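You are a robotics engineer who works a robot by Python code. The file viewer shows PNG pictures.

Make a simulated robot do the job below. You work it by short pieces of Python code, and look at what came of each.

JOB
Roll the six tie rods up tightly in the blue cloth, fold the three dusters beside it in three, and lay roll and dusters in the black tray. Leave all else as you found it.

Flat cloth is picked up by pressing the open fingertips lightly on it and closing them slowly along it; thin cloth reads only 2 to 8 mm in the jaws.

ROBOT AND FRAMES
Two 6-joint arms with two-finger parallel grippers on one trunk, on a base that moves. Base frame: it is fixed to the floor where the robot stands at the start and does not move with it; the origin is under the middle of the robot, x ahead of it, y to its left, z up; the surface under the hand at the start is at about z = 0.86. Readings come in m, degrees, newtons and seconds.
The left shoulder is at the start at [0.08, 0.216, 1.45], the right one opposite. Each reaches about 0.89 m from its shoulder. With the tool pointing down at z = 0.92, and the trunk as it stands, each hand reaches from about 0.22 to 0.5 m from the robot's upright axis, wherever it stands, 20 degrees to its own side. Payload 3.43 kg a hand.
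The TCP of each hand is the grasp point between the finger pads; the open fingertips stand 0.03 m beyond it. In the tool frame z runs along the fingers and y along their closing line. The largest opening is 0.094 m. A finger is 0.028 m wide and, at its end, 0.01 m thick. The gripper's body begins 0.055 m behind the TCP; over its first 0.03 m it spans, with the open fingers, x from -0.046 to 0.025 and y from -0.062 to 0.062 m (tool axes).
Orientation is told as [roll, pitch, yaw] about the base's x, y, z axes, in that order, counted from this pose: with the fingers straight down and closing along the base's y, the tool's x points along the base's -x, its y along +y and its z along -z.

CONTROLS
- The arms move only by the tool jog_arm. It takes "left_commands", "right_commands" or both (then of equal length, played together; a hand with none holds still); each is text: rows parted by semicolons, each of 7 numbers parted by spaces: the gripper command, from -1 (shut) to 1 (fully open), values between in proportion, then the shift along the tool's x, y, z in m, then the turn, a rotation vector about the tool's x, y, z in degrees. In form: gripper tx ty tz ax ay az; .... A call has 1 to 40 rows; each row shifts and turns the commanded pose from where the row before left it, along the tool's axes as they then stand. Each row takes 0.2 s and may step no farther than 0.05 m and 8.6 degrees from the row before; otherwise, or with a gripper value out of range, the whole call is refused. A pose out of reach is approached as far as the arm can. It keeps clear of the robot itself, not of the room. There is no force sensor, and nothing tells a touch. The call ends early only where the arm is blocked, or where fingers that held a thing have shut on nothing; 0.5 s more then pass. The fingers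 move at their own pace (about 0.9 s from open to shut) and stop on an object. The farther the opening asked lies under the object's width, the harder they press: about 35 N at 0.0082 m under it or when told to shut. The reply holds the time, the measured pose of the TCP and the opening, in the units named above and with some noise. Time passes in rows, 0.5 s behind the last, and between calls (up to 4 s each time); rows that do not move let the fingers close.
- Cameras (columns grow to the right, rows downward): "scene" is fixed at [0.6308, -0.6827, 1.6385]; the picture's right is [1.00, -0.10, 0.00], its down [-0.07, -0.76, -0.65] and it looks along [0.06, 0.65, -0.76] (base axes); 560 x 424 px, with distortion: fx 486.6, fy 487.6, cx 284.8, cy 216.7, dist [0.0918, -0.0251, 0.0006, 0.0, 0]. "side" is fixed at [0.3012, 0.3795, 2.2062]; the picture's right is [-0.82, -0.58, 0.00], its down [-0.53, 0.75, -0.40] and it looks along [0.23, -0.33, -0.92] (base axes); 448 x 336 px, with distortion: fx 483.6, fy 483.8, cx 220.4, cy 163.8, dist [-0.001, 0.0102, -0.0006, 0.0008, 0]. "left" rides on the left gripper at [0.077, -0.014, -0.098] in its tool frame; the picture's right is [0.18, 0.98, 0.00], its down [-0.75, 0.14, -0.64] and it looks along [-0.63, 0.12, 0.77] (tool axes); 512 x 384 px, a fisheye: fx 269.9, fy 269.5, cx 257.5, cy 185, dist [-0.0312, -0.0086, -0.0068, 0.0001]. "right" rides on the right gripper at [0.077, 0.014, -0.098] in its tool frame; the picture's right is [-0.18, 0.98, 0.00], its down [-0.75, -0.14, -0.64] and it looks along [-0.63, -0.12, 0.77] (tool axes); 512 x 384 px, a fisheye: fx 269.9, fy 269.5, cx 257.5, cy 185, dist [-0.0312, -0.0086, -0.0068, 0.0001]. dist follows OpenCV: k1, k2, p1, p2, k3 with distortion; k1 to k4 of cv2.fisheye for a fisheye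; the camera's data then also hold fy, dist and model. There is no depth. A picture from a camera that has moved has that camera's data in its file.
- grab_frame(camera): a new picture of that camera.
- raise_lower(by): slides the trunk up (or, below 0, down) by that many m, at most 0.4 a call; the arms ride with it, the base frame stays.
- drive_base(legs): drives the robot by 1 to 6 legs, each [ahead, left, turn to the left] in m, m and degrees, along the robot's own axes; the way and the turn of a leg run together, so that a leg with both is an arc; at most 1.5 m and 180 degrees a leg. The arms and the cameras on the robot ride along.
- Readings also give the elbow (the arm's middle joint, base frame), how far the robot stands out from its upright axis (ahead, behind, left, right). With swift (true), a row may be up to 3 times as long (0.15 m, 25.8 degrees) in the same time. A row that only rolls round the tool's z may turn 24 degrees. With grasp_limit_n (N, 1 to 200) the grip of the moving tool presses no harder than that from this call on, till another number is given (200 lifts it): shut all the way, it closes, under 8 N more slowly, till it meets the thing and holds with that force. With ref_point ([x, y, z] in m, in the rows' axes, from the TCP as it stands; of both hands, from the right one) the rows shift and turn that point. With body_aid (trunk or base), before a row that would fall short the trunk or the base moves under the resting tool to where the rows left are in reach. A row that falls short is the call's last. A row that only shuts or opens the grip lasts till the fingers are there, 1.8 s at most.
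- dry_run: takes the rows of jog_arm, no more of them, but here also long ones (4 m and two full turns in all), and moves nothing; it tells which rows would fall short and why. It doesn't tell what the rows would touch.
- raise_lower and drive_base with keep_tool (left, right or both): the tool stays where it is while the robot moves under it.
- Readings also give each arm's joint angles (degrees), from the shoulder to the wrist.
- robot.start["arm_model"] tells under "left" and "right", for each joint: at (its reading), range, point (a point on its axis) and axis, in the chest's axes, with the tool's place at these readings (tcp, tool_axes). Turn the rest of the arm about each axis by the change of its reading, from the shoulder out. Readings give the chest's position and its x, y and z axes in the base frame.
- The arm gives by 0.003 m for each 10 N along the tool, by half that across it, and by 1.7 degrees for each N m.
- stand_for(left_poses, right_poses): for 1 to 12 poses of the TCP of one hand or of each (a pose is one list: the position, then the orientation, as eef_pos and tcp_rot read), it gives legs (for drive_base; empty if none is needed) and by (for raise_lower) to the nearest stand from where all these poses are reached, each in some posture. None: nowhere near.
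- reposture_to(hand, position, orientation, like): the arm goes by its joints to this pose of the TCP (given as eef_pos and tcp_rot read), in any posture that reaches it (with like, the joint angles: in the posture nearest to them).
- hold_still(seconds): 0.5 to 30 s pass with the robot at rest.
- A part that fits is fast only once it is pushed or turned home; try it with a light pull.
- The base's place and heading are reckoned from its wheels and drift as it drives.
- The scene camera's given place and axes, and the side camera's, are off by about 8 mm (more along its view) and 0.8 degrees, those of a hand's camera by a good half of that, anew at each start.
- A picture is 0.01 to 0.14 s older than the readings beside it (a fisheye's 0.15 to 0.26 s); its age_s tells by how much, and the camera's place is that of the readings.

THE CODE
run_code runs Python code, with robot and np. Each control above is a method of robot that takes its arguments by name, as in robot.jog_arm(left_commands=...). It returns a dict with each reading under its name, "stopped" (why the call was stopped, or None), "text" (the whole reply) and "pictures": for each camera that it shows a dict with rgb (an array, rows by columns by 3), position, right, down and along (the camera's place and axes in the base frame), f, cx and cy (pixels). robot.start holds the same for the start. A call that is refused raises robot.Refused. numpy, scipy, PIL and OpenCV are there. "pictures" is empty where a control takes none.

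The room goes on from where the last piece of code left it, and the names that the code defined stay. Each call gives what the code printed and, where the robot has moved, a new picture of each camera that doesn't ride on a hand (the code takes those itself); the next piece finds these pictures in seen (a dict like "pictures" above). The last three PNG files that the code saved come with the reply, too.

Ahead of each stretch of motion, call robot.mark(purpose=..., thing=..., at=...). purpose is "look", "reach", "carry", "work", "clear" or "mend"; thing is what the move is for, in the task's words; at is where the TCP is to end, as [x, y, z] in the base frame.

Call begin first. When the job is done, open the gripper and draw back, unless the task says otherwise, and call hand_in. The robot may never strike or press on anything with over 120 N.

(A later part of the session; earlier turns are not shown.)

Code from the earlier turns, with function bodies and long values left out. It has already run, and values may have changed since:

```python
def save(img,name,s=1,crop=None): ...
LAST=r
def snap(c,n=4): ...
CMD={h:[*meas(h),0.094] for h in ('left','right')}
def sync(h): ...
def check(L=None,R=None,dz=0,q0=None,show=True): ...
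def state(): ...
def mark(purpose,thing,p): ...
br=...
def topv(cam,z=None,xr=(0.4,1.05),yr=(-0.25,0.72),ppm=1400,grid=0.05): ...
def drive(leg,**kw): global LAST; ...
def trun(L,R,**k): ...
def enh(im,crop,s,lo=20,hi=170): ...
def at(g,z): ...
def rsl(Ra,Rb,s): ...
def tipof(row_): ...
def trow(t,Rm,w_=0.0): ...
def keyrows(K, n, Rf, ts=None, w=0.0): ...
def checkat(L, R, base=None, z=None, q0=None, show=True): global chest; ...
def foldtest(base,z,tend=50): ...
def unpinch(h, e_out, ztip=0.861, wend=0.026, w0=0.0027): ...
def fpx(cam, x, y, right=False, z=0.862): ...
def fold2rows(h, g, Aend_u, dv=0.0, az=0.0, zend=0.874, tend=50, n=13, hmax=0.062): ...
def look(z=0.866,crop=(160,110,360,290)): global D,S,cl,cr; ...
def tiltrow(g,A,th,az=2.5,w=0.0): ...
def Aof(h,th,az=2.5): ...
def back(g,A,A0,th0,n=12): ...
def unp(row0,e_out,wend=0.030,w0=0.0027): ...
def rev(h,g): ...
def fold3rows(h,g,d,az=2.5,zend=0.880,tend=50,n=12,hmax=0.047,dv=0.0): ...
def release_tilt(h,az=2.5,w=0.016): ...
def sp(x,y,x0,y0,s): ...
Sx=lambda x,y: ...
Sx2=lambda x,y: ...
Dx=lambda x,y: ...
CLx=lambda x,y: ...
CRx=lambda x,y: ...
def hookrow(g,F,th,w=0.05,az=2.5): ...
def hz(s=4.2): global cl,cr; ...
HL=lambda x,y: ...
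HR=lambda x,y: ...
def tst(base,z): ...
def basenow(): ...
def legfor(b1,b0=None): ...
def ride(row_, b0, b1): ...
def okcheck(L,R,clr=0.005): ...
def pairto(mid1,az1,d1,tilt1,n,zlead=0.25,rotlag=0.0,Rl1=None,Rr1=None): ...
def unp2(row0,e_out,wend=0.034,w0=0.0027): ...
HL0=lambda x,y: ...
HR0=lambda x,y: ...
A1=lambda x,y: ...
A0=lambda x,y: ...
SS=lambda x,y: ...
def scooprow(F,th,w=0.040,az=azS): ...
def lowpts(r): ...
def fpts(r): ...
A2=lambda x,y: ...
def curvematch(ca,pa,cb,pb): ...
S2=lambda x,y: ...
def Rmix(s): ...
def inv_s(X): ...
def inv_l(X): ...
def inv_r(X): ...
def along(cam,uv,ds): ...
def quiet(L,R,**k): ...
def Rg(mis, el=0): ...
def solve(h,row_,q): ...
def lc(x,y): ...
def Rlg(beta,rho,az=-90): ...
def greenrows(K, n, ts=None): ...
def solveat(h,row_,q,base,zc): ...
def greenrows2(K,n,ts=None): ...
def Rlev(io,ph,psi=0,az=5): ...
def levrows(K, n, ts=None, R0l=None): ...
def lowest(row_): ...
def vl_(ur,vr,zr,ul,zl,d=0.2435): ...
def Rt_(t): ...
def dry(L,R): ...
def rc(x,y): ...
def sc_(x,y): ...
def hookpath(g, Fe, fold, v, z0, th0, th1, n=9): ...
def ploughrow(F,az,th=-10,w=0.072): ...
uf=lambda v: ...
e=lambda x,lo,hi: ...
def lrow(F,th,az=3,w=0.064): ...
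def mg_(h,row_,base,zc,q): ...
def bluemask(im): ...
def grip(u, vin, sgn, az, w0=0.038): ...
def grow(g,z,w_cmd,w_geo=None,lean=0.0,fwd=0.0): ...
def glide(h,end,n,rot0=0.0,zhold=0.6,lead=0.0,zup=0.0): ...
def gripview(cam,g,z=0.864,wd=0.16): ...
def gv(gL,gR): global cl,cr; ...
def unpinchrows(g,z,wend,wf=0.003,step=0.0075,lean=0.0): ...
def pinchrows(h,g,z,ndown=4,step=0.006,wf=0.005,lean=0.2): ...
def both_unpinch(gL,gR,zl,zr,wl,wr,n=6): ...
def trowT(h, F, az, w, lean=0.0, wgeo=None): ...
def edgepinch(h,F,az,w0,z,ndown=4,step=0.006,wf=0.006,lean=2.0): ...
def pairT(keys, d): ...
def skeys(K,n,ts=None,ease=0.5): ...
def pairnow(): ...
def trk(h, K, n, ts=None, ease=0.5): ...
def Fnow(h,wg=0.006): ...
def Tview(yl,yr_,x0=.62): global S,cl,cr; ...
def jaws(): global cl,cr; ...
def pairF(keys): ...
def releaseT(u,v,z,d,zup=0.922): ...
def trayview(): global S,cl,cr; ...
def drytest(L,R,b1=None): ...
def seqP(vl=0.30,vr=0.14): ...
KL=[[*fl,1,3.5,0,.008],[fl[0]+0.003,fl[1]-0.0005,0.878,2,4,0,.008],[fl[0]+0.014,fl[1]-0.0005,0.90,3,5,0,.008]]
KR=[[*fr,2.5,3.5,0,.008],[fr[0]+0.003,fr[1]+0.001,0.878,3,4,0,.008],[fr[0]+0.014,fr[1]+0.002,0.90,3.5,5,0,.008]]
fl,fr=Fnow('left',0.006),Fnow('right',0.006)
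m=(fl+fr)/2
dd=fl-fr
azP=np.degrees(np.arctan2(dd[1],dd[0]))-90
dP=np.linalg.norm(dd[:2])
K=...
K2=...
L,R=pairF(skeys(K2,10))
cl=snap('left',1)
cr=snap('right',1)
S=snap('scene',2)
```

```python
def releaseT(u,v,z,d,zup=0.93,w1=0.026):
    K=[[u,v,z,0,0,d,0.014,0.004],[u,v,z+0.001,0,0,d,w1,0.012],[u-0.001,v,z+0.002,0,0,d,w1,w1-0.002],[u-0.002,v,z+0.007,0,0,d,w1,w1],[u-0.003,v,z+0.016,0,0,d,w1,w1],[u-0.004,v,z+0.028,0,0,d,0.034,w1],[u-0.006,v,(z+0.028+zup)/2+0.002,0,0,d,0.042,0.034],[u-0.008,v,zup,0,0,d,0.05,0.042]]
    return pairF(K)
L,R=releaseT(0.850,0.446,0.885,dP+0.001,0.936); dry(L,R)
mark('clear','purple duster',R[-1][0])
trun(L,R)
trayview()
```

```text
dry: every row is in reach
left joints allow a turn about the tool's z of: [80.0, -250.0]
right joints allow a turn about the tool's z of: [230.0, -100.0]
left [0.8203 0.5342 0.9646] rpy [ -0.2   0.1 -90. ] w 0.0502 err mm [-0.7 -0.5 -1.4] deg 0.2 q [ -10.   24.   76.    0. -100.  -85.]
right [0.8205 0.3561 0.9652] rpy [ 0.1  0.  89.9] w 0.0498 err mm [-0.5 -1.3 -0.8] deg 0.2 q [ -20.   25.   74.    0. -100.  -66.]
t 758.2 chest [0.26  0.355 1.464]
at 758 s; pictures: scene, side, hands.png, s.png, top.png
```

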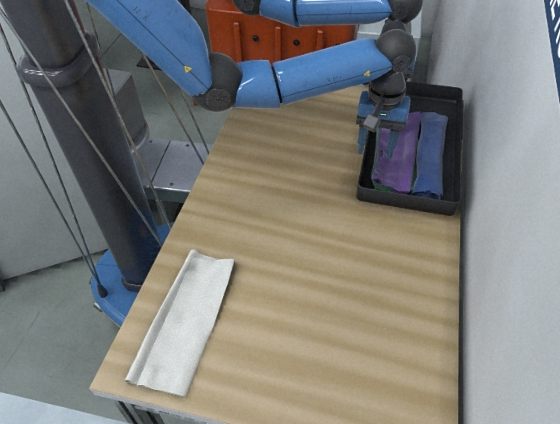

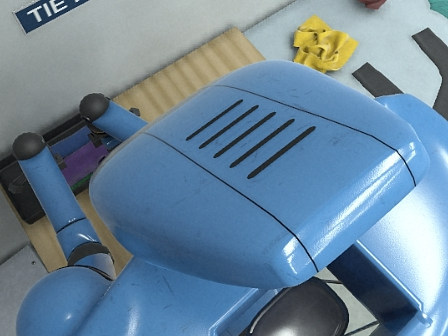

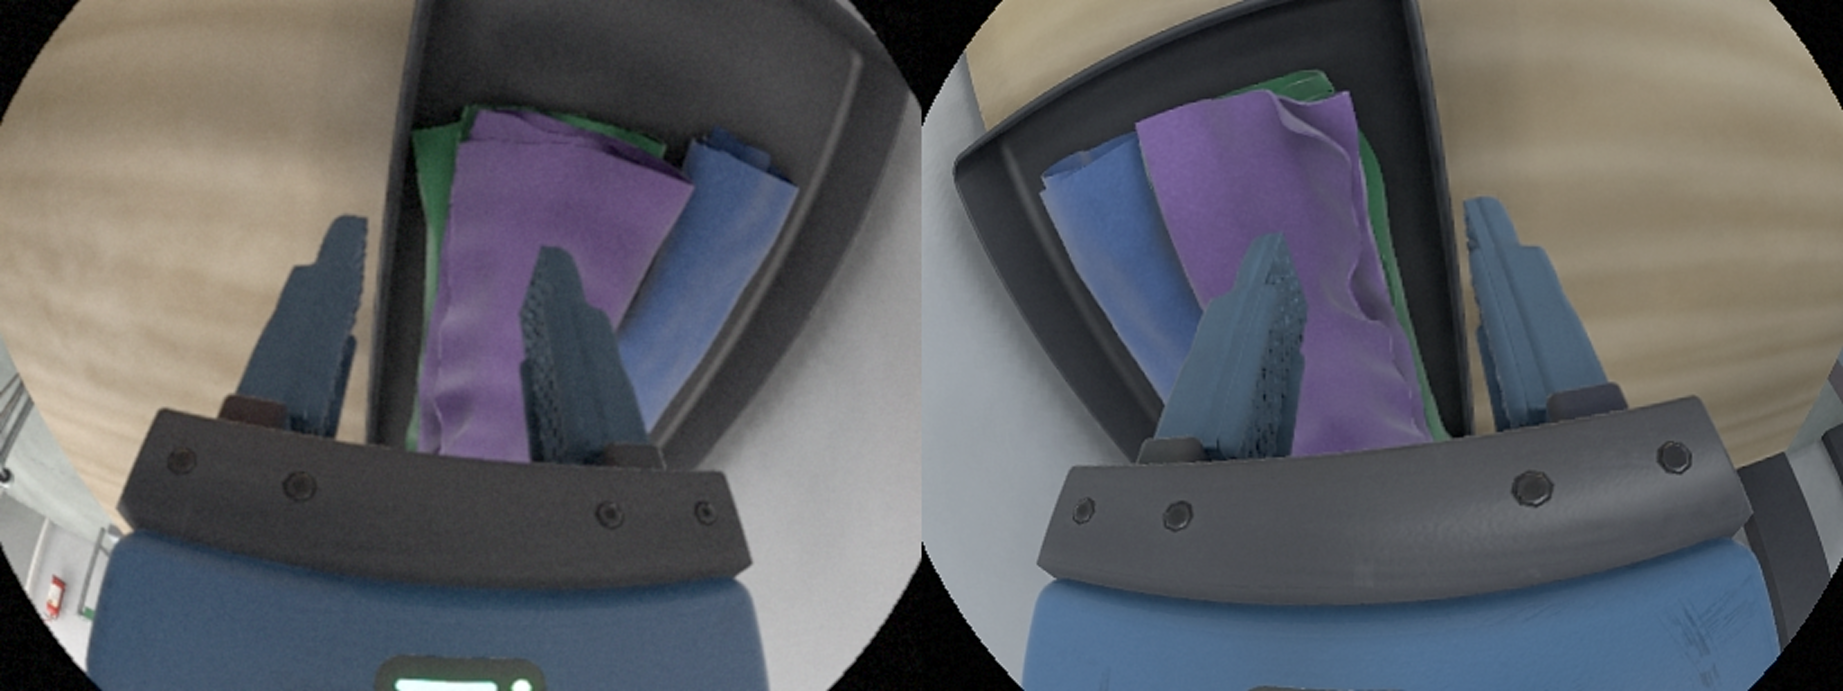

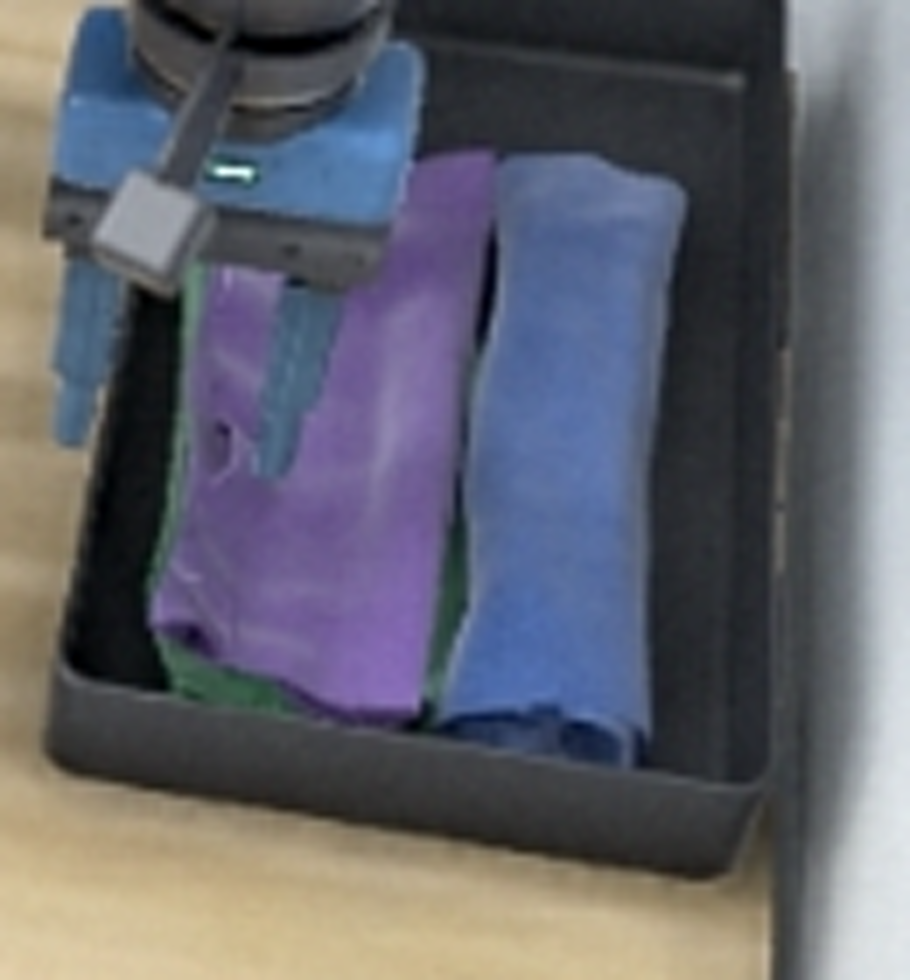

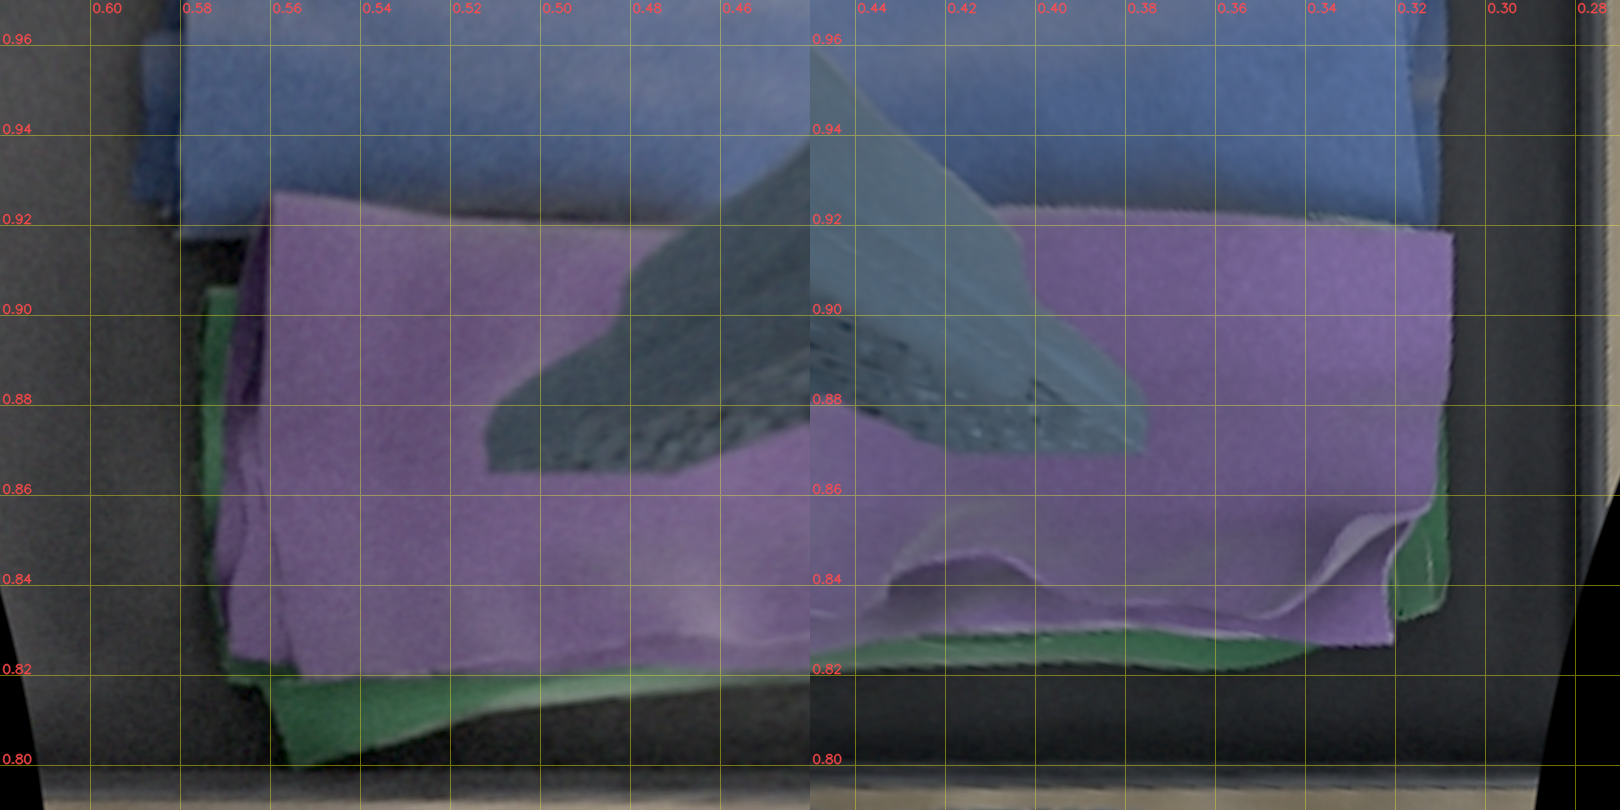

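```python
def seqW():
    L=[trowT('left',[0.66,0.10,0.935],-12,0.05,2),trowT('left',[0.533,0.018,0.885],0,0.05,2),trowT('left',[0.533,0.018,0.86],0,0.05,2),trowT('left',[0.533,0.018,0.86],0,0.0,3.5,0.006)]
    R=[trowT('right',[0.62,-0.07,0.935],-12,0.05,2),trowT('right',[0.533,-0.16,0.885],0,0.05,2),trowT('right',[0.533,-0.16,0.86],0,0.05,2),trowT('right',[0.533,-0.16,0.86],0,0.0,3.5,0.006)]
    a,b=pairF([[0.547,-0.07,0.90,0,5,0.178,0,.006],[0.59,-0.05,0.95,-5,7,0.178,0,.006],[0.70,0.05,0.995,-22,8,0.178,0,.006]])
    return L+a,R+b
for b1 in [(0.25,0.325,-27),(0.25,0.325,-24),(0.25,0.30,-22),(0.26,0.355,-28)]:
    print(b1,drytest(*seqW(),b1)[:200])
    L,R=seqW(); checkat(L,R,base=b1)
print(LAST['stands out'])
```

```text
(0.25, 0.325, -27) every row is in reach
left n 7 margins [ 54.  78.  48. 157.   7. 109.] bad [] maxstep 38 q end [ -23.   16.   99.   -4. -108.  -63.]
right n 7 margins [ 91.  69.  45. 160.   7.  39.] bad [] maxstep 35 q end [ -11.   14.  102.   -1. -108.  -84.]
arm clearance 0.027 at row 2
(0.25, 0.325, -24) every row is in reach
left n 7 margins [ 52.  80.  50. 157.   8. 108.] bad [] maxstep 38 q end [ -26.   18.   97.   -4. -107.  -64.]
right n 7 margins [ 87.  68.  43. 160.   6.  38.] bad [] maxstep 36 q end [  -8.   12.  104.   -1. -109.  -84.]
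arm clearance 0.024 at row 2
(0.25, 0.3, -22) every row is in reach
left n 7 margins [ 51.  78.  48. 158.   7. 106.] bad [] maxstep 38 q end [ -26.   16.   99.   -4. -108.  -66.]
right n 7 margins [ 87.  64.  40. 161.   6.  40.] bad [] maxstep 36 q end [  -9.   10.  107.   -1. -109.  -81.]
arm clearance 0.029 at row 2
(0.26, 0.355, -28) every row is in reach
left n 7 margins [ 53.  81.  51. 157.   8. 112.] bad [] maxstep 38 q end [ -25.   18.   96.   -4. -107.  -60.]
right n 7 margins [ 88.  72.  46. 160.   7.  35.] bad [] maxstep 35 q end [  -8.   15.  101.   -0. -108.  -88.]
arm clearance 0.019 at row 1
[0.62, 0.41, 0.37, 0.38]
at 758 s; pictures: scene, side
```

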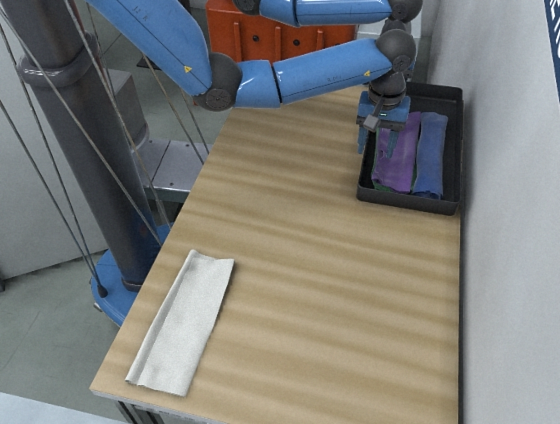

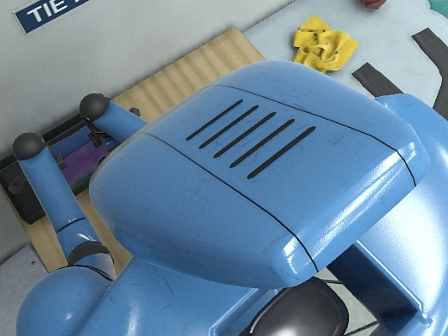

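```python
bT=basenow()
mark('reach','white duster',[0.53,-0.16,0.89])
drive(legfor((0.247,0.30,-24)))
for h in CMD: sync(h)
print(basenow())
aL=trowT('left',[0.533,0.016,0.886],-2,0.052,2); aR=trowT('right',[0.531,-0.16,0.886],0,0.052,2)
L=glide('left',aL,11,zhold=0.4); R=glide('right',aR,11,zhold=0.4,lead=0.1)
check(L,R); dry(L,R)
trun(L,R)
Tview(0.01,-0.15,x0=.44)
```

```text
left [0.8265 0.1968 0.9647] rpy [  -0.2    0.  -118. ] w 0.0502 err mm [   5.5 -337.9   -1.3] deg 28.0 q [ -10.   24.   76.   -0. -101.  -85.]
right [0.7428 0.0394 0.965 ] rpy [ 0.1  0.1 61.9] w 0.0498 err mm [ -78.2 -318.    -1. ] deg 28.1 q [ -20.   25.   74.    0. -100.  -66.]
t 760.2 chest [0.248 0.303 1.464]
(np.float64(0.24558760840411406), np.float64(0.2999333118627092), np.float64(-23.520807946165757))
left n 11 margins [ 52.  80.  57. 162.  11.  91.] bad [] maxstep 8 q end [-55.  17.  78.  -2. -95. -14.]
right n 11 margins [ 89.  65.  45. 163.   9.  40.] bad [] maxstep 7 q end [  18.   -1.  101.    1.  -98. -132.]
arm clearance 0.030 at row 10
dry: every row is in reach
left joints allow a turn about the tool's z of: [150.0, -180.0]
right joints allow a turn about the tool's z of: [300.0, -40.0]
left [0.5053 0.0152 0.9149] rpy [  2.1   0.1 -91.9] w 0.0502 err mm [-0.7 -1.7 -0.2] deg 0.2 q [-55.  17.  78.  -2. -95. -14.]
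right [ 0.5032 -0.1612  0.9143] rpy [-1.9 -0.2 89.9] w 0.0524 err mm [-0.8 -1.2 -0.8] deg 0.3 q [  18.   -1.  101.    1.  -99. -132.]
t 762.9 chest [0.248 0.301 1.464]
at 763 s; pictures: scene, side, hands.png, top.png
```

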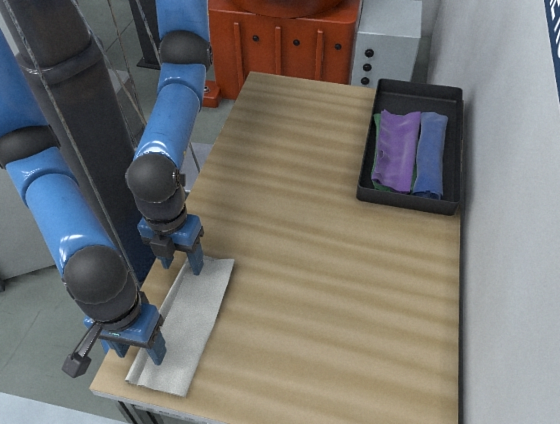

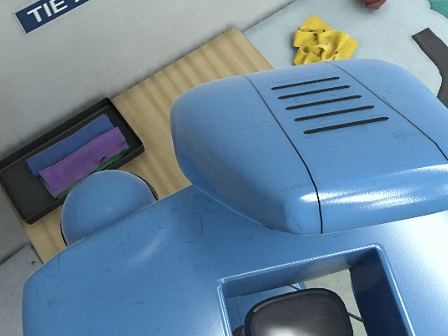

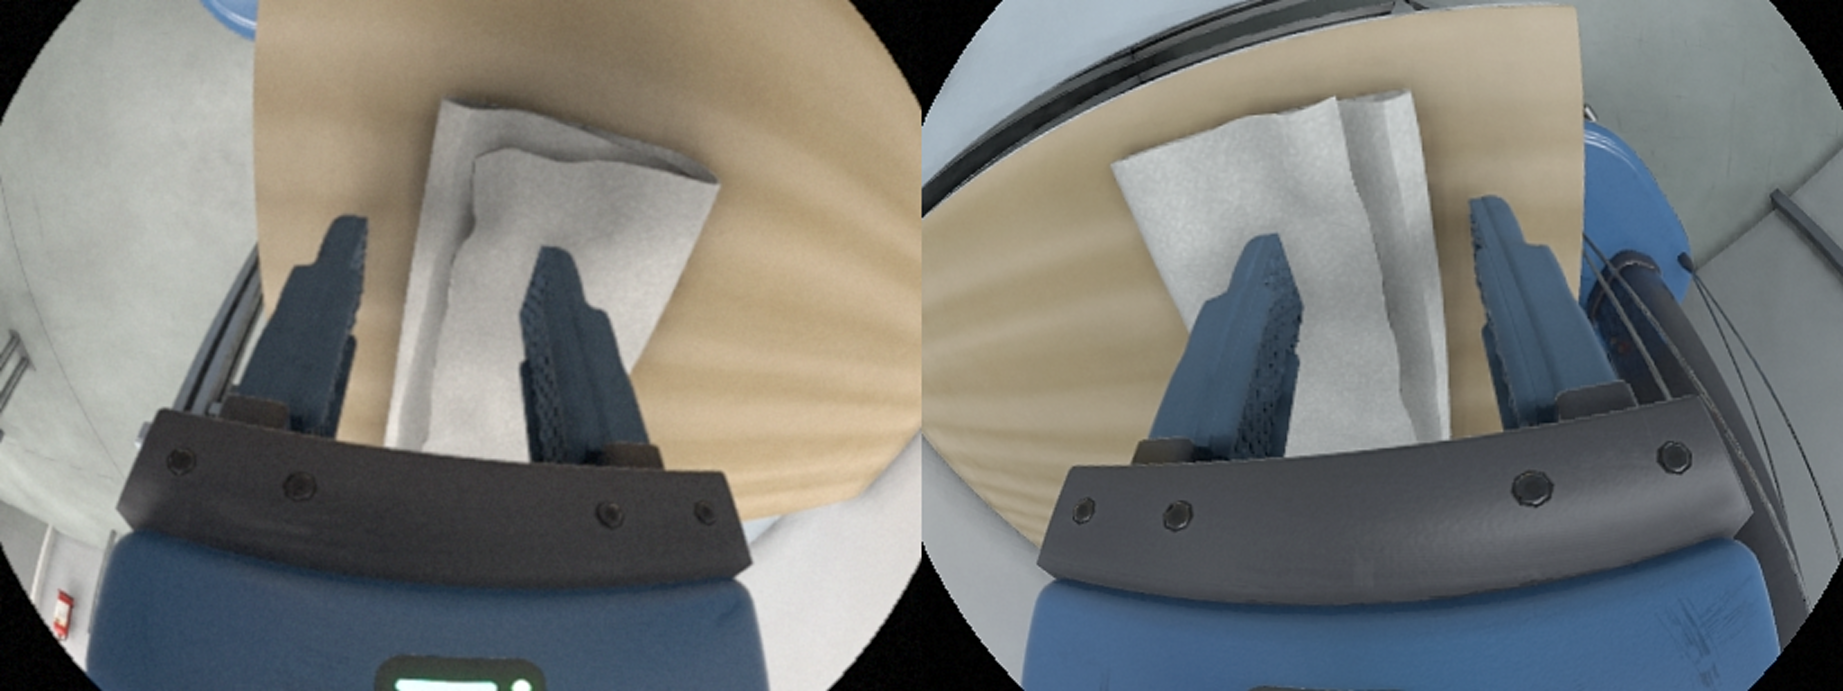

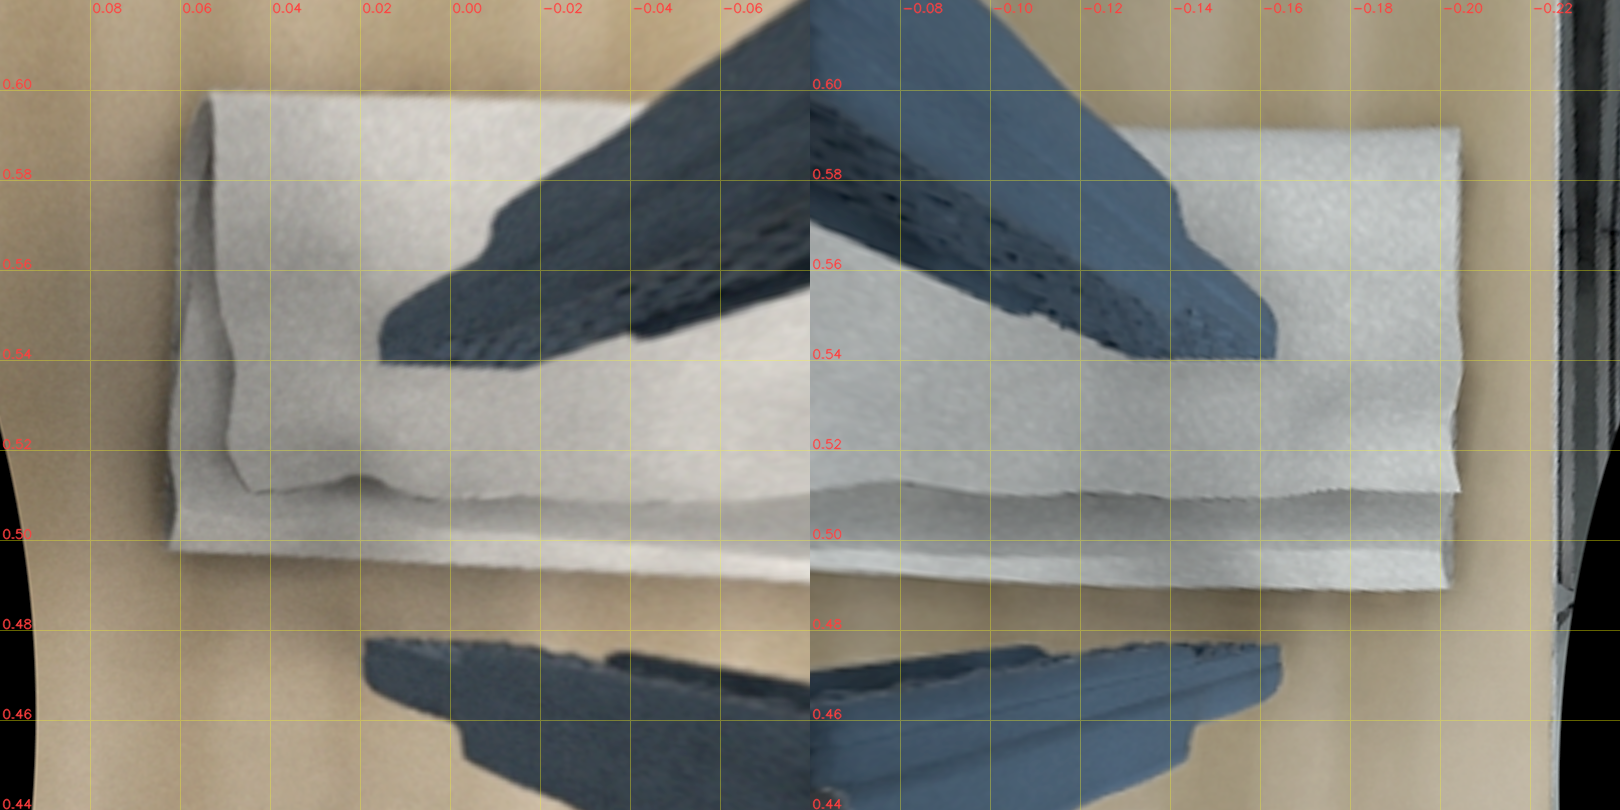

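```python
FL=(0.5335,0.014); FR=(0.5305,-0.159)
L=edgepinch('left',FL,-2,0.049,0.8597,ndown=4,step=0.0058); R=edgepinch('right',FR,-0.5,0.051,0.8597,ndown=4,step=0.0058)
print(len(L),len(R)); check(L,R); dry(L,R)
mark('reach','white duster',R[-1][0])
trun(L,R,grasp_limit_n=20)
jaws()
```

```text
14 14
left n 14 margins [ 52.  83.  70. 161.  21. 156.] bad [] maxstep 2 q end [-53.  18.  72.  -3. -89. -16.]
right n 14 margins [ 89.  65.  47. 162.  17.  41.] bad [] maxstep 2 q end [  16.    1.   95.    2.  -92. -129.]
arm clearance 0.029 at row 4
dry: every row is in reach
left joints allow a turn about the tool's z of: [150.0, -180.0]
right joints allow a turn about the tool's z of: [300.0, -40.0]
left [0.5263 0.0104 0.8935] rpy [  3.9   0.  -92.1] w 0.0068 err mm [-2.4 -3.8  3.7] deg 0.4 q [-53.  19.  72.  -4. -89. -15.]
right [ 0.5246 -0.1597  0.892 ] rpy [-3.8  0.1 89.6] w 0.0122 err mm [-1.  -0.7  2.2] deg 0.3 q [  16.    1.   95.    2.  -93. -129.]
t 766.1 chest [0.246 0.302 1.465]
at 766 s; pictures: scene, side, hands.png
```

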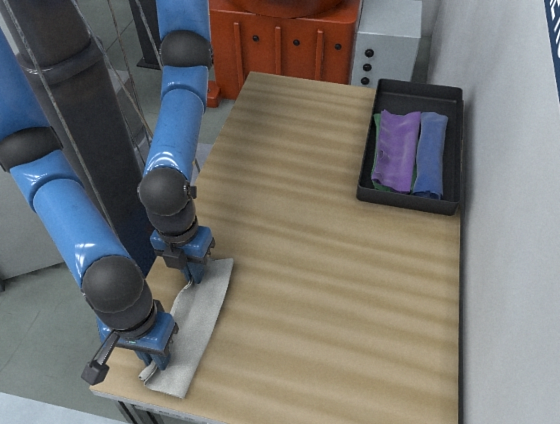

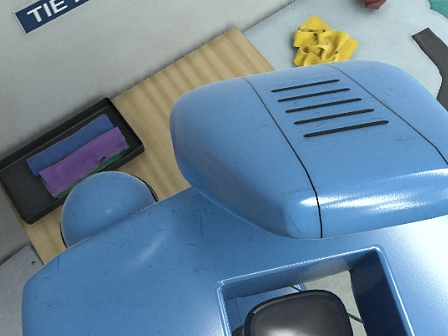

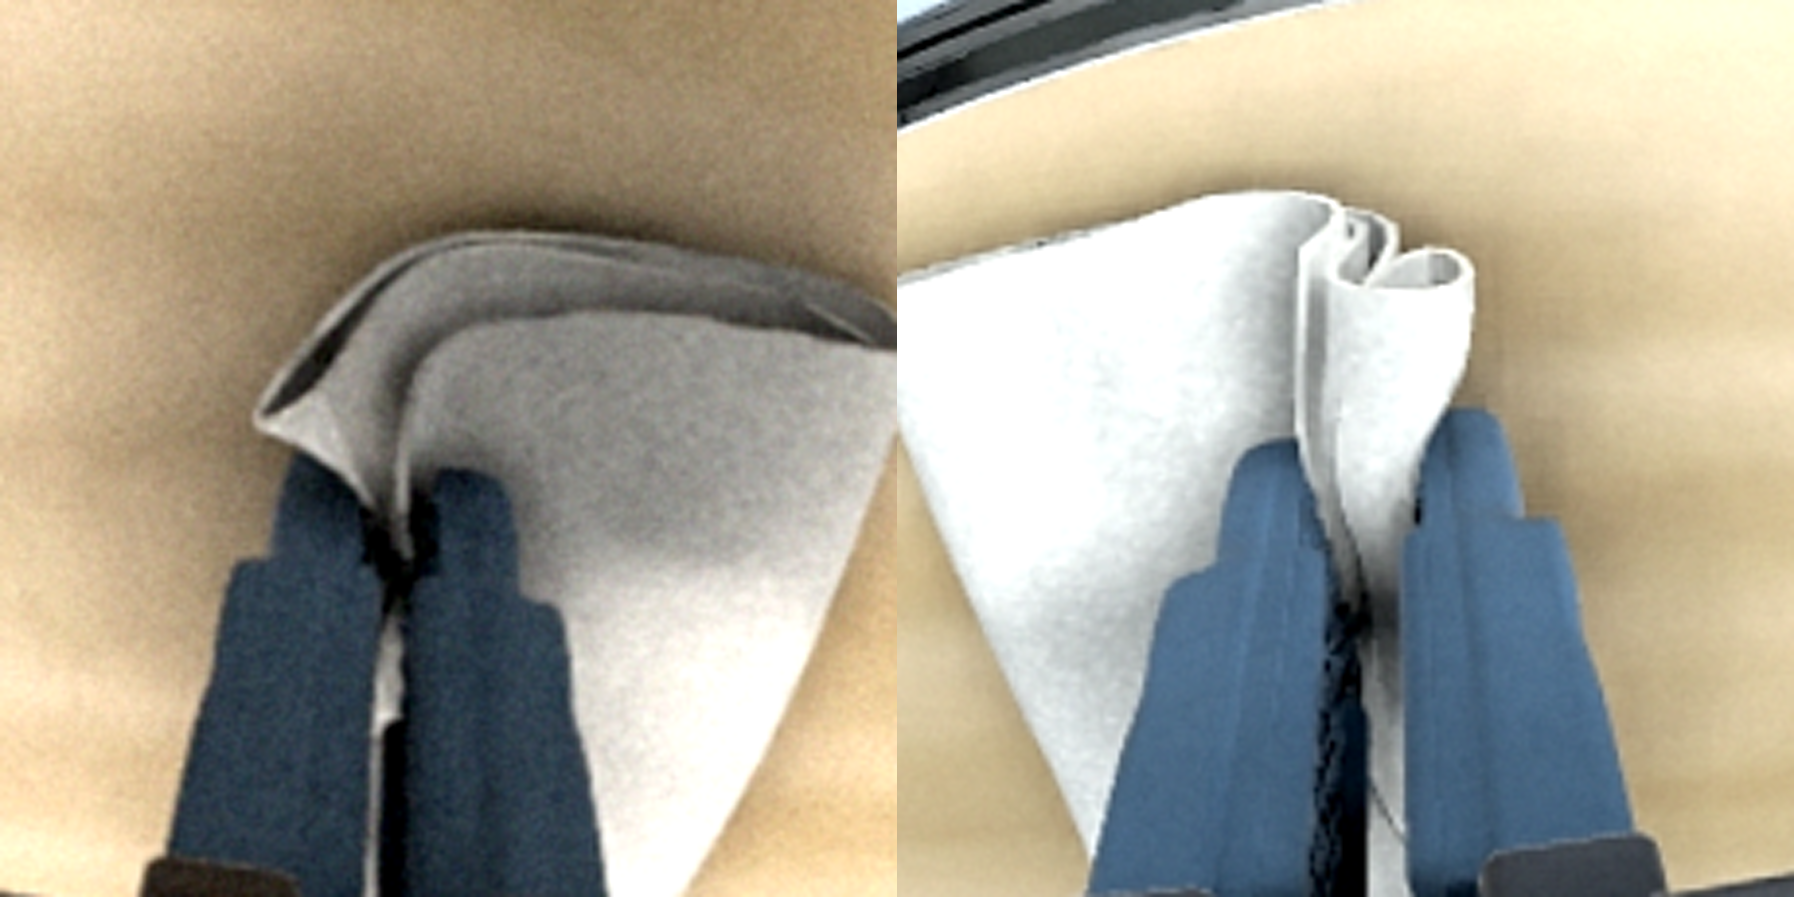

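```python
fl,fr=Fnow('left',0.006),Fnow('right',0.006)
KL=[[*fl,-2,3.5,0,.006],[fl[0],fl[1]-0.0005,0.865,-2,3.5,0,.006],[fl[0]+0.002,fl[1]-0.001,0.876,-1.5,4,0,.006],[fl[0]+0.012,fl[1]-0.002,0.897,-1,5,0,.006]]
KR=[[*fr,-0.5,3.5,0,.006],[fr[0],fr[1]+0.0005,0.8645,-0.5,3.5,0,.006],[fr[0]+0.002,fr[1]+0.001,0.876,-0.8,4,0,.006],[fr[0]+0.012,fr[1]+0.001,0.897,-1,5,0,.006]]
L=trk('left',KL,7,ts=[0,0.35,0.65,1],ease=0.2); R=trk('right',KR,7,ts=[0,0.35,0.65,1],ease=0.2)
dry(L,R)
mark('carry','white duster',[0.85,0.35,0.925])
trun(L,R,grasp_limit_n=25)
cl=snap('left',2); cr=snap('right',2)
save(np.hstack([enh(cl['rgb'],(150,10,380,240),3.9,10,220),enh(cr['rgb'],(130,10,360,240),3.9,10,240)]),'hands.png')
S=snap('scene',2); save(enh(S['rgb'],(110,240,250,410),5.5,30,255),'s.png')
```

```text
dry: every row is in reach
left joints allow a turn about the tool's z of: [150.0, -180.0]
right joints allow a turn about the tool's z of: [300.0, -40.0]
left [0.5392 0.0105 0.927 ] rpy [  4.9   0.3 -90.8] w 0.003 err mm [-0.7 -1.6  0.4] deg 0.4 q [-52.  19.  78.  -5. -95. -16.]
right [ 0.5372 -0.1595  0.9263] rpy [-4.8 -0.3 89.2] w 0.0103 err mm [ 0.3 -1.6 -0.3] deg 0.4 q [  16.    2.  100.    3.  -98. -128.]
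t 768.0 chest [0.247 0.3   1.464]
at 768 s; pictures: scene, side, hands.png, s.png
```

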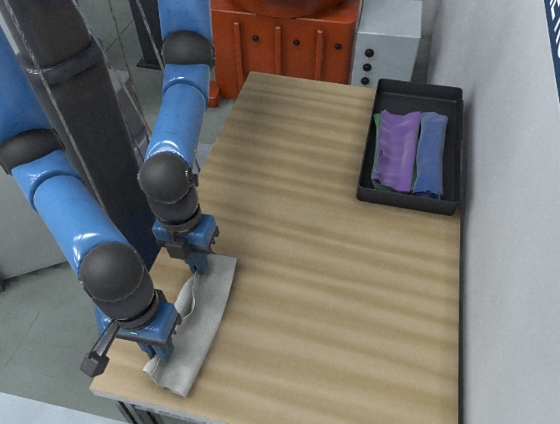

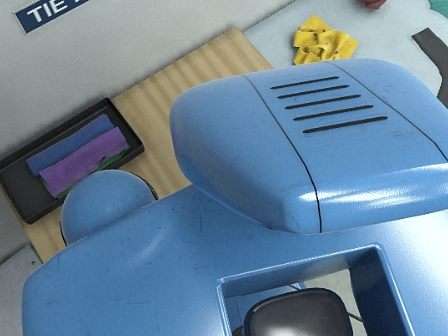

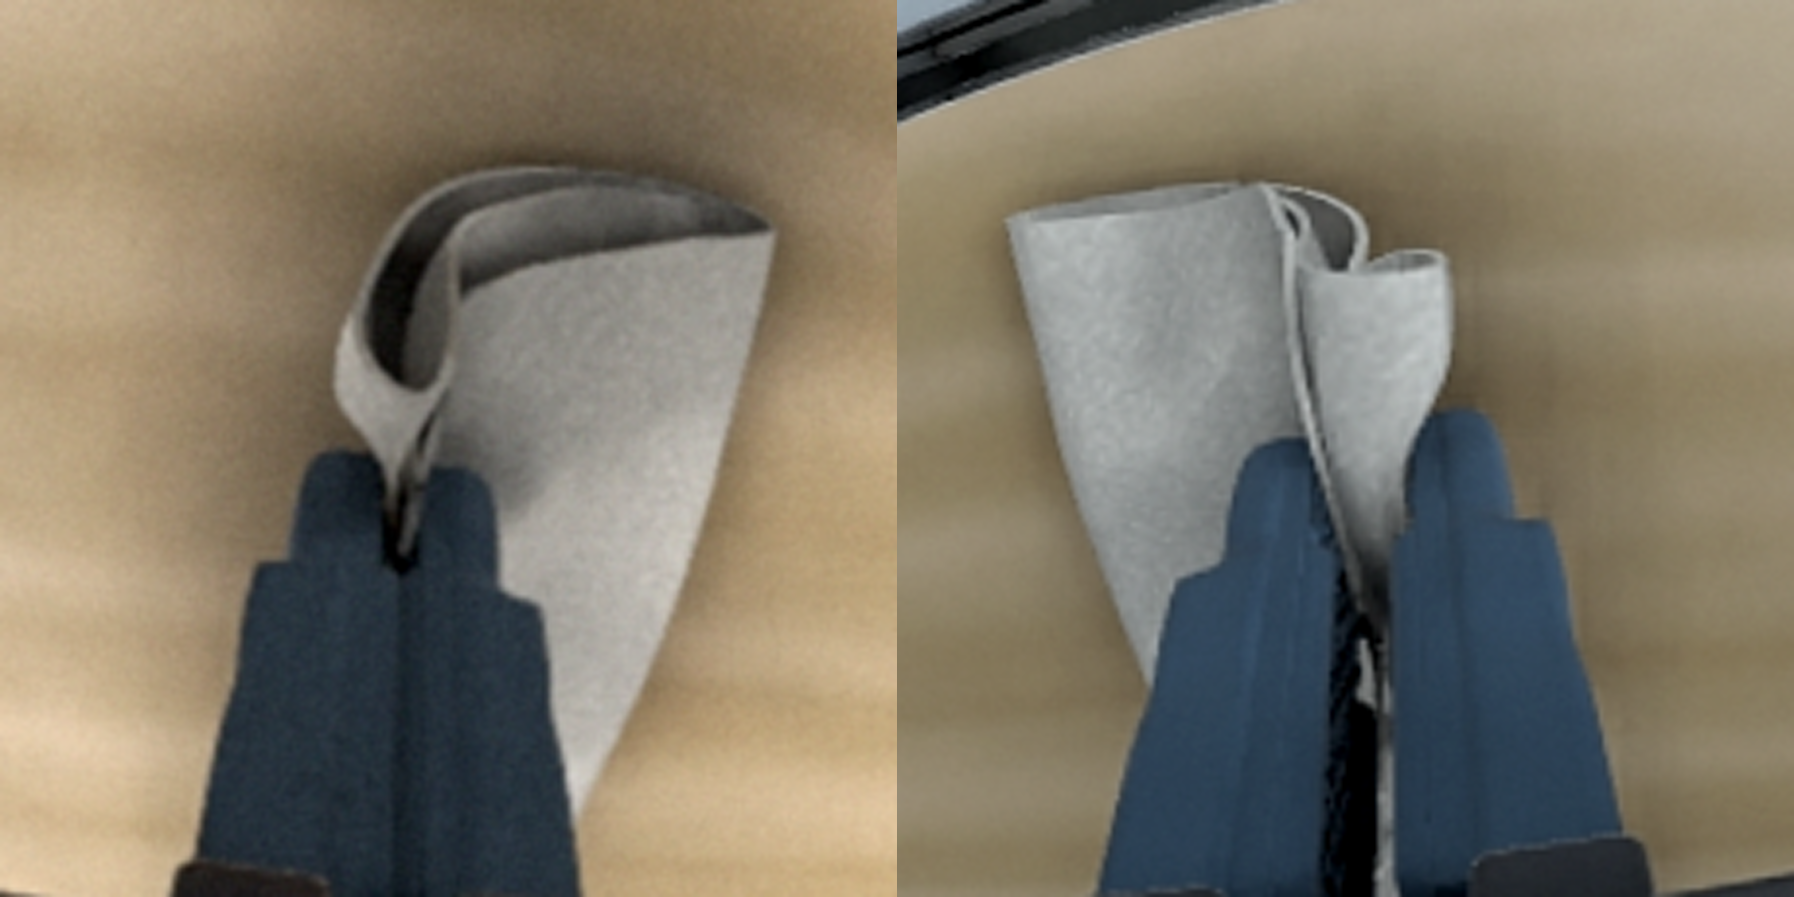

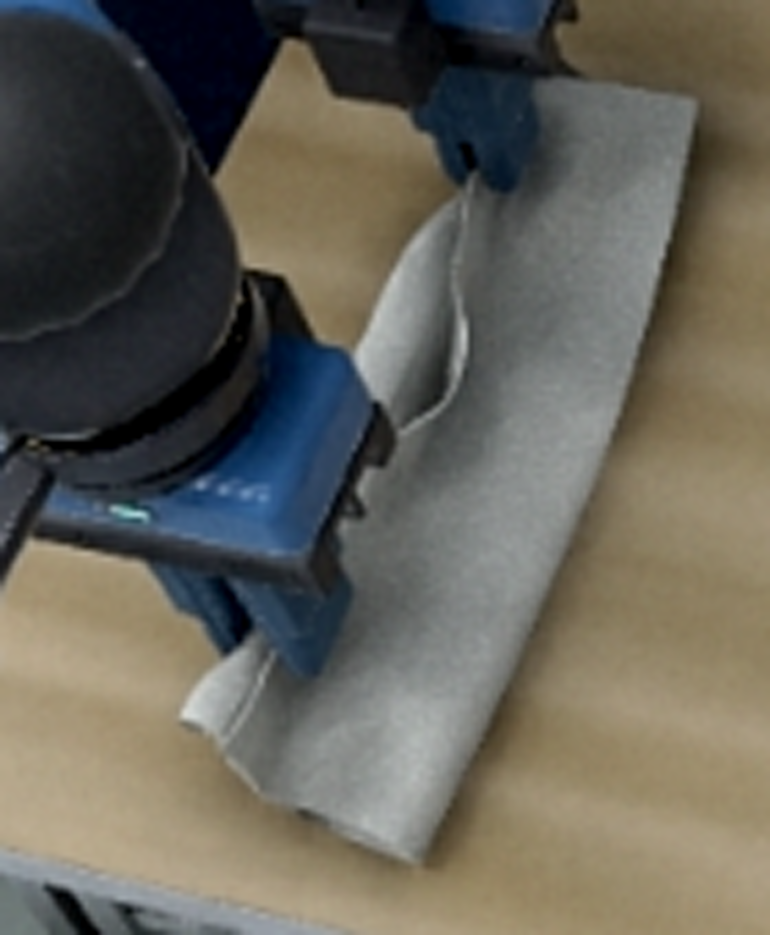

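```python
fl,fr=Fnow('left',0.006),Fnow('right',0.006); m=(fl+fr)/2; dd=fl-fr; azW=np.degrees(np.arctan2(dd[1],dd[0]))-90; dW=np.linalg.norm(dd[:2]); print(m,azW,dW)
K=[[*m,azW,5,dW,0,.006],[0.582,-0.066,0.94,-3,7,dW+0.001,0,.006],[0.63,-0.02,0.98,-12,8,dW+0.001,0,.006],[0.70,0.065,1.0,-24,8,dW+0.001,0,.006]]
L,R=pairF(skeys(K,10,ts=[0,0.3,0.62,1]))
check(L,R); dry(L,R)
trun(L,R)
cl=snap('left',1); cr=snap('right',1)
save(np.hstack([br(cl['rgb'],1.1),br(cr['rgb'],1.1)]),'hands.png',1.8)
S=snap('scene',1); save(enh(S['rgb'],(200,170,380,360),5,20,240),'s.png')
b2=(0.256,0.342,4.2); print([tipof(ride(CMD[h],basenow(),b2)).round(3) for h in CMD])
```

```text
[ 0.544 -0.073  0.897] -1.01099705233041 0.1700264685276972
left n 10 margins [ 55.  81.  45. 157.   6. 103.] bad [] maxstep 8 q end [ -23.   15.  102.   -3. -109.  -69.]
right n 10 margins [ 92.  68.  38. 160.   5.  45.] bad [] maxstep 8 q end [ -13.   11.  107.   -2. -110.  -77.]
arm clearance 0.033 at row 0
dry: every row is in reach
left joints allow a turn about the tool's z of: [100.0, -240.0]
right joints allow a turn about the tool's z of: [240.0, -90.0]
left [0.7267 0.1438 1.03  ] rpy [   8.2    0.2 -113.8] w 0.003 err mm [-1.5 -2.2  0.7] deg 0.3 q [ -23.   15.  102.   -4. -109.  -68.]
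right [ 0.6581 -0.0116  1.0286] rpy [-8.  -0.1 65.8] w 0.0103 err mm [-0.5 -1.4 -0.7] deg 0.2 q [ -13.   11.  107.   -2. -110.  -77.]
t 770.6 chest [0.247 0.3   1.464]
[array([0.759, 0.431, 1.   ]), array([0.77, 0.26, 1.  ])]
at 771 s; pictures: scene, side, hands.png, s.png
```

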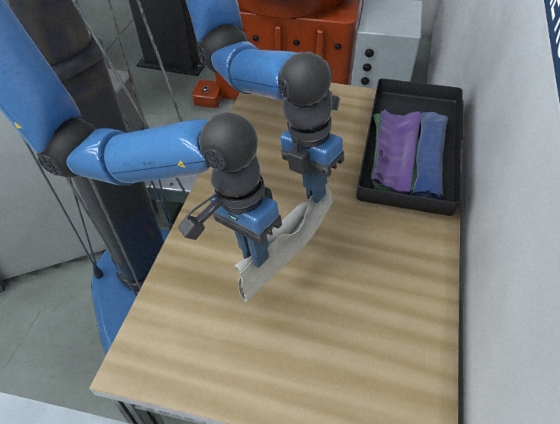

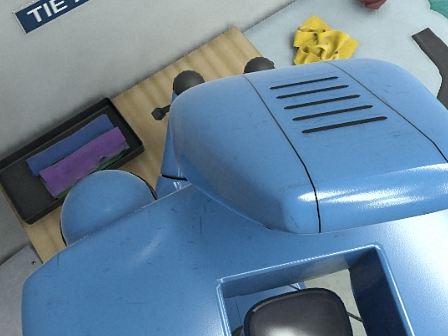

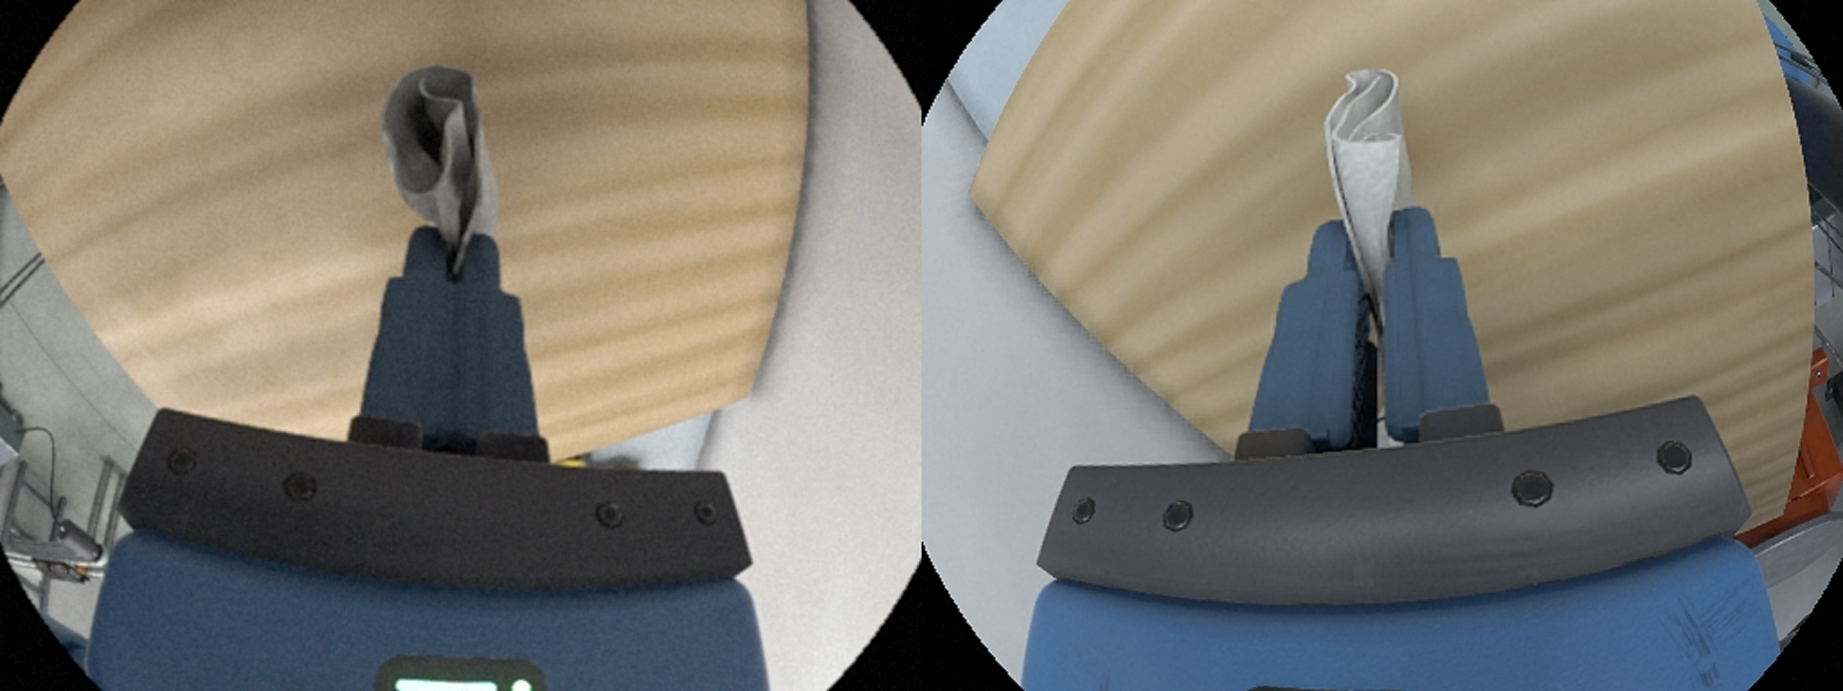

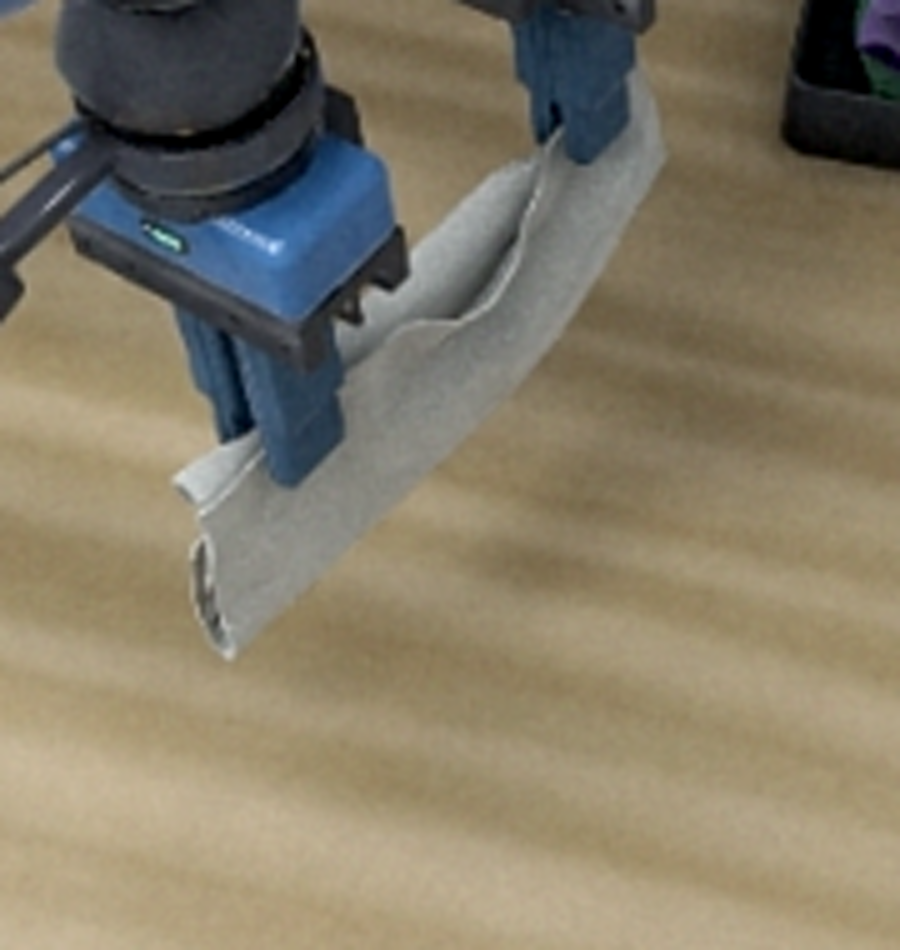

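```python
b0=basenow(); old={h:list(CMD[h]) for h in CMD}
drive(legfor(b2)); b3=basenow(); print(b3)
for h in CMD: CMD[h]=ride(old[h],b0,b3)
state()
fl,fr=Fnow('left',0.006),Fnow('right',0.006); m=(fl+fr)/2; dd=fl-fr; azW=np.degrees(np.arctan2(dd[1],dd[0]))-90; dW=np.linalg.norm(dd[:2]); print(m,azW,dW)
K=[[*m,azW,8,dW,0,.006],[0.83,0.40,1.001,azW/2,8,dW,0,.006],[0.88,0.433,0.992,0.2,8,dW,0,.006],[0.899,0.441,0.968,0,8,dW,0,.006]]
L,R=pairF(skeys(K,8,ts=[0,0.38,0.72,1]))
check(L,R); dry(L,R)
trun(L,R)
cl=snap('left',1); cr=snap('right',1)
save(np.hstack([br(cl['rgb'],1.3),br(cr['rgb'],1.3)]),'hands.png',1.8)
S=snap('scene',2); save(enh(S['rgb'],(350,100,480,230),7,5,220),'s.png')
save(np.hstack([br(topv(cl,0.902,xr=(.77,1.03),yr=(.44,.70),ppm=3000,grid=0.02),1.6),br(topv(cr,0.902,xr=(.77,1.03),yr=(.25,.51),ppm=3000,grid=0.02),1.6)]),'top.png')
```

```text
left [0.7561 0.4257 1.0296] rpy [  8.2   0.3 -86.3] w 0.003 err mm [ 27.9 279.7   0.3] deg 27.7 q [ -23.   15.  102.   -4. -109.  -69.]
right [0.7672 0.2559 1.029 ] rpy [-8.  -0.2 93.3] w 0.0103 err mm [108.5 266.1  -0.3] deg 27.3 q [ -13.   11.  107.   -2. -110.  -77.]
t 773.0 chest [0.259 0.342 1.464]
(np.float64(0.25427274864460914), np.float64(0.3410956531348348), np.float64(4.279192053834244))
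left [0.7561 0.4257 1.0296] rpy [  8.2   0.3 -86.3] w 0.003 err mm [ 3.2 -4.6  0.3] deg 0.4 q [ -23.   15.  102.   -4. -109.  -69.]
right [0.7672 0.2559 1.029 ] rpy [-8.  -0.2 93.3] w 0.0103 err mm [ 2.9 -3.8 -0.3] deg 0.6 q [ -13.   11.  107.   -2. -110.  -77.]
t 773.0 chest [0.259 0.342 1.464]
[0.7657 0.3454 1.    ] 3.8000000000000114 0.17102646852769715
left n 8 margins [ 87.  82.  47. 161.   6.  86.] bad [] maxstep 7 q end [ -8.  32.  69.  -0. -93. -86.]
right n 8 margins [ 88.  79.  43. 161.   6.  97.] bad [] maxstep 8 q end [-19.  35.  64.  -3. -92. -67.]
arm clearance 0.067 at row 0
dry: every row is in reach
left joints allow a turn about the tool's z of: [80.0, -250.0]
right joints allow a turn about the tool's z of: [240.0, -100.0]
left [0.8951 0.5232 0.9984] rpy [  8.3   0.  -89.8] w 0.003 err mm [ 3.2 -3.3  1.1] deg 0.3 q [ -9.  32.  68.  -1. -92. -86.]
right [0.8954 0.3522 0.9973] rpy [-7.9  0.1 89.8] w 0.0103 err mm [ 3.6 -3.3  0. ] deg 0.3 q [-19.  35.  64.  -3. -92. -67.]
t 775.4 chest [0.258 0.344 1.464]
at 776 s; pictures: scene, side, hands.png, s.png, top.png
```

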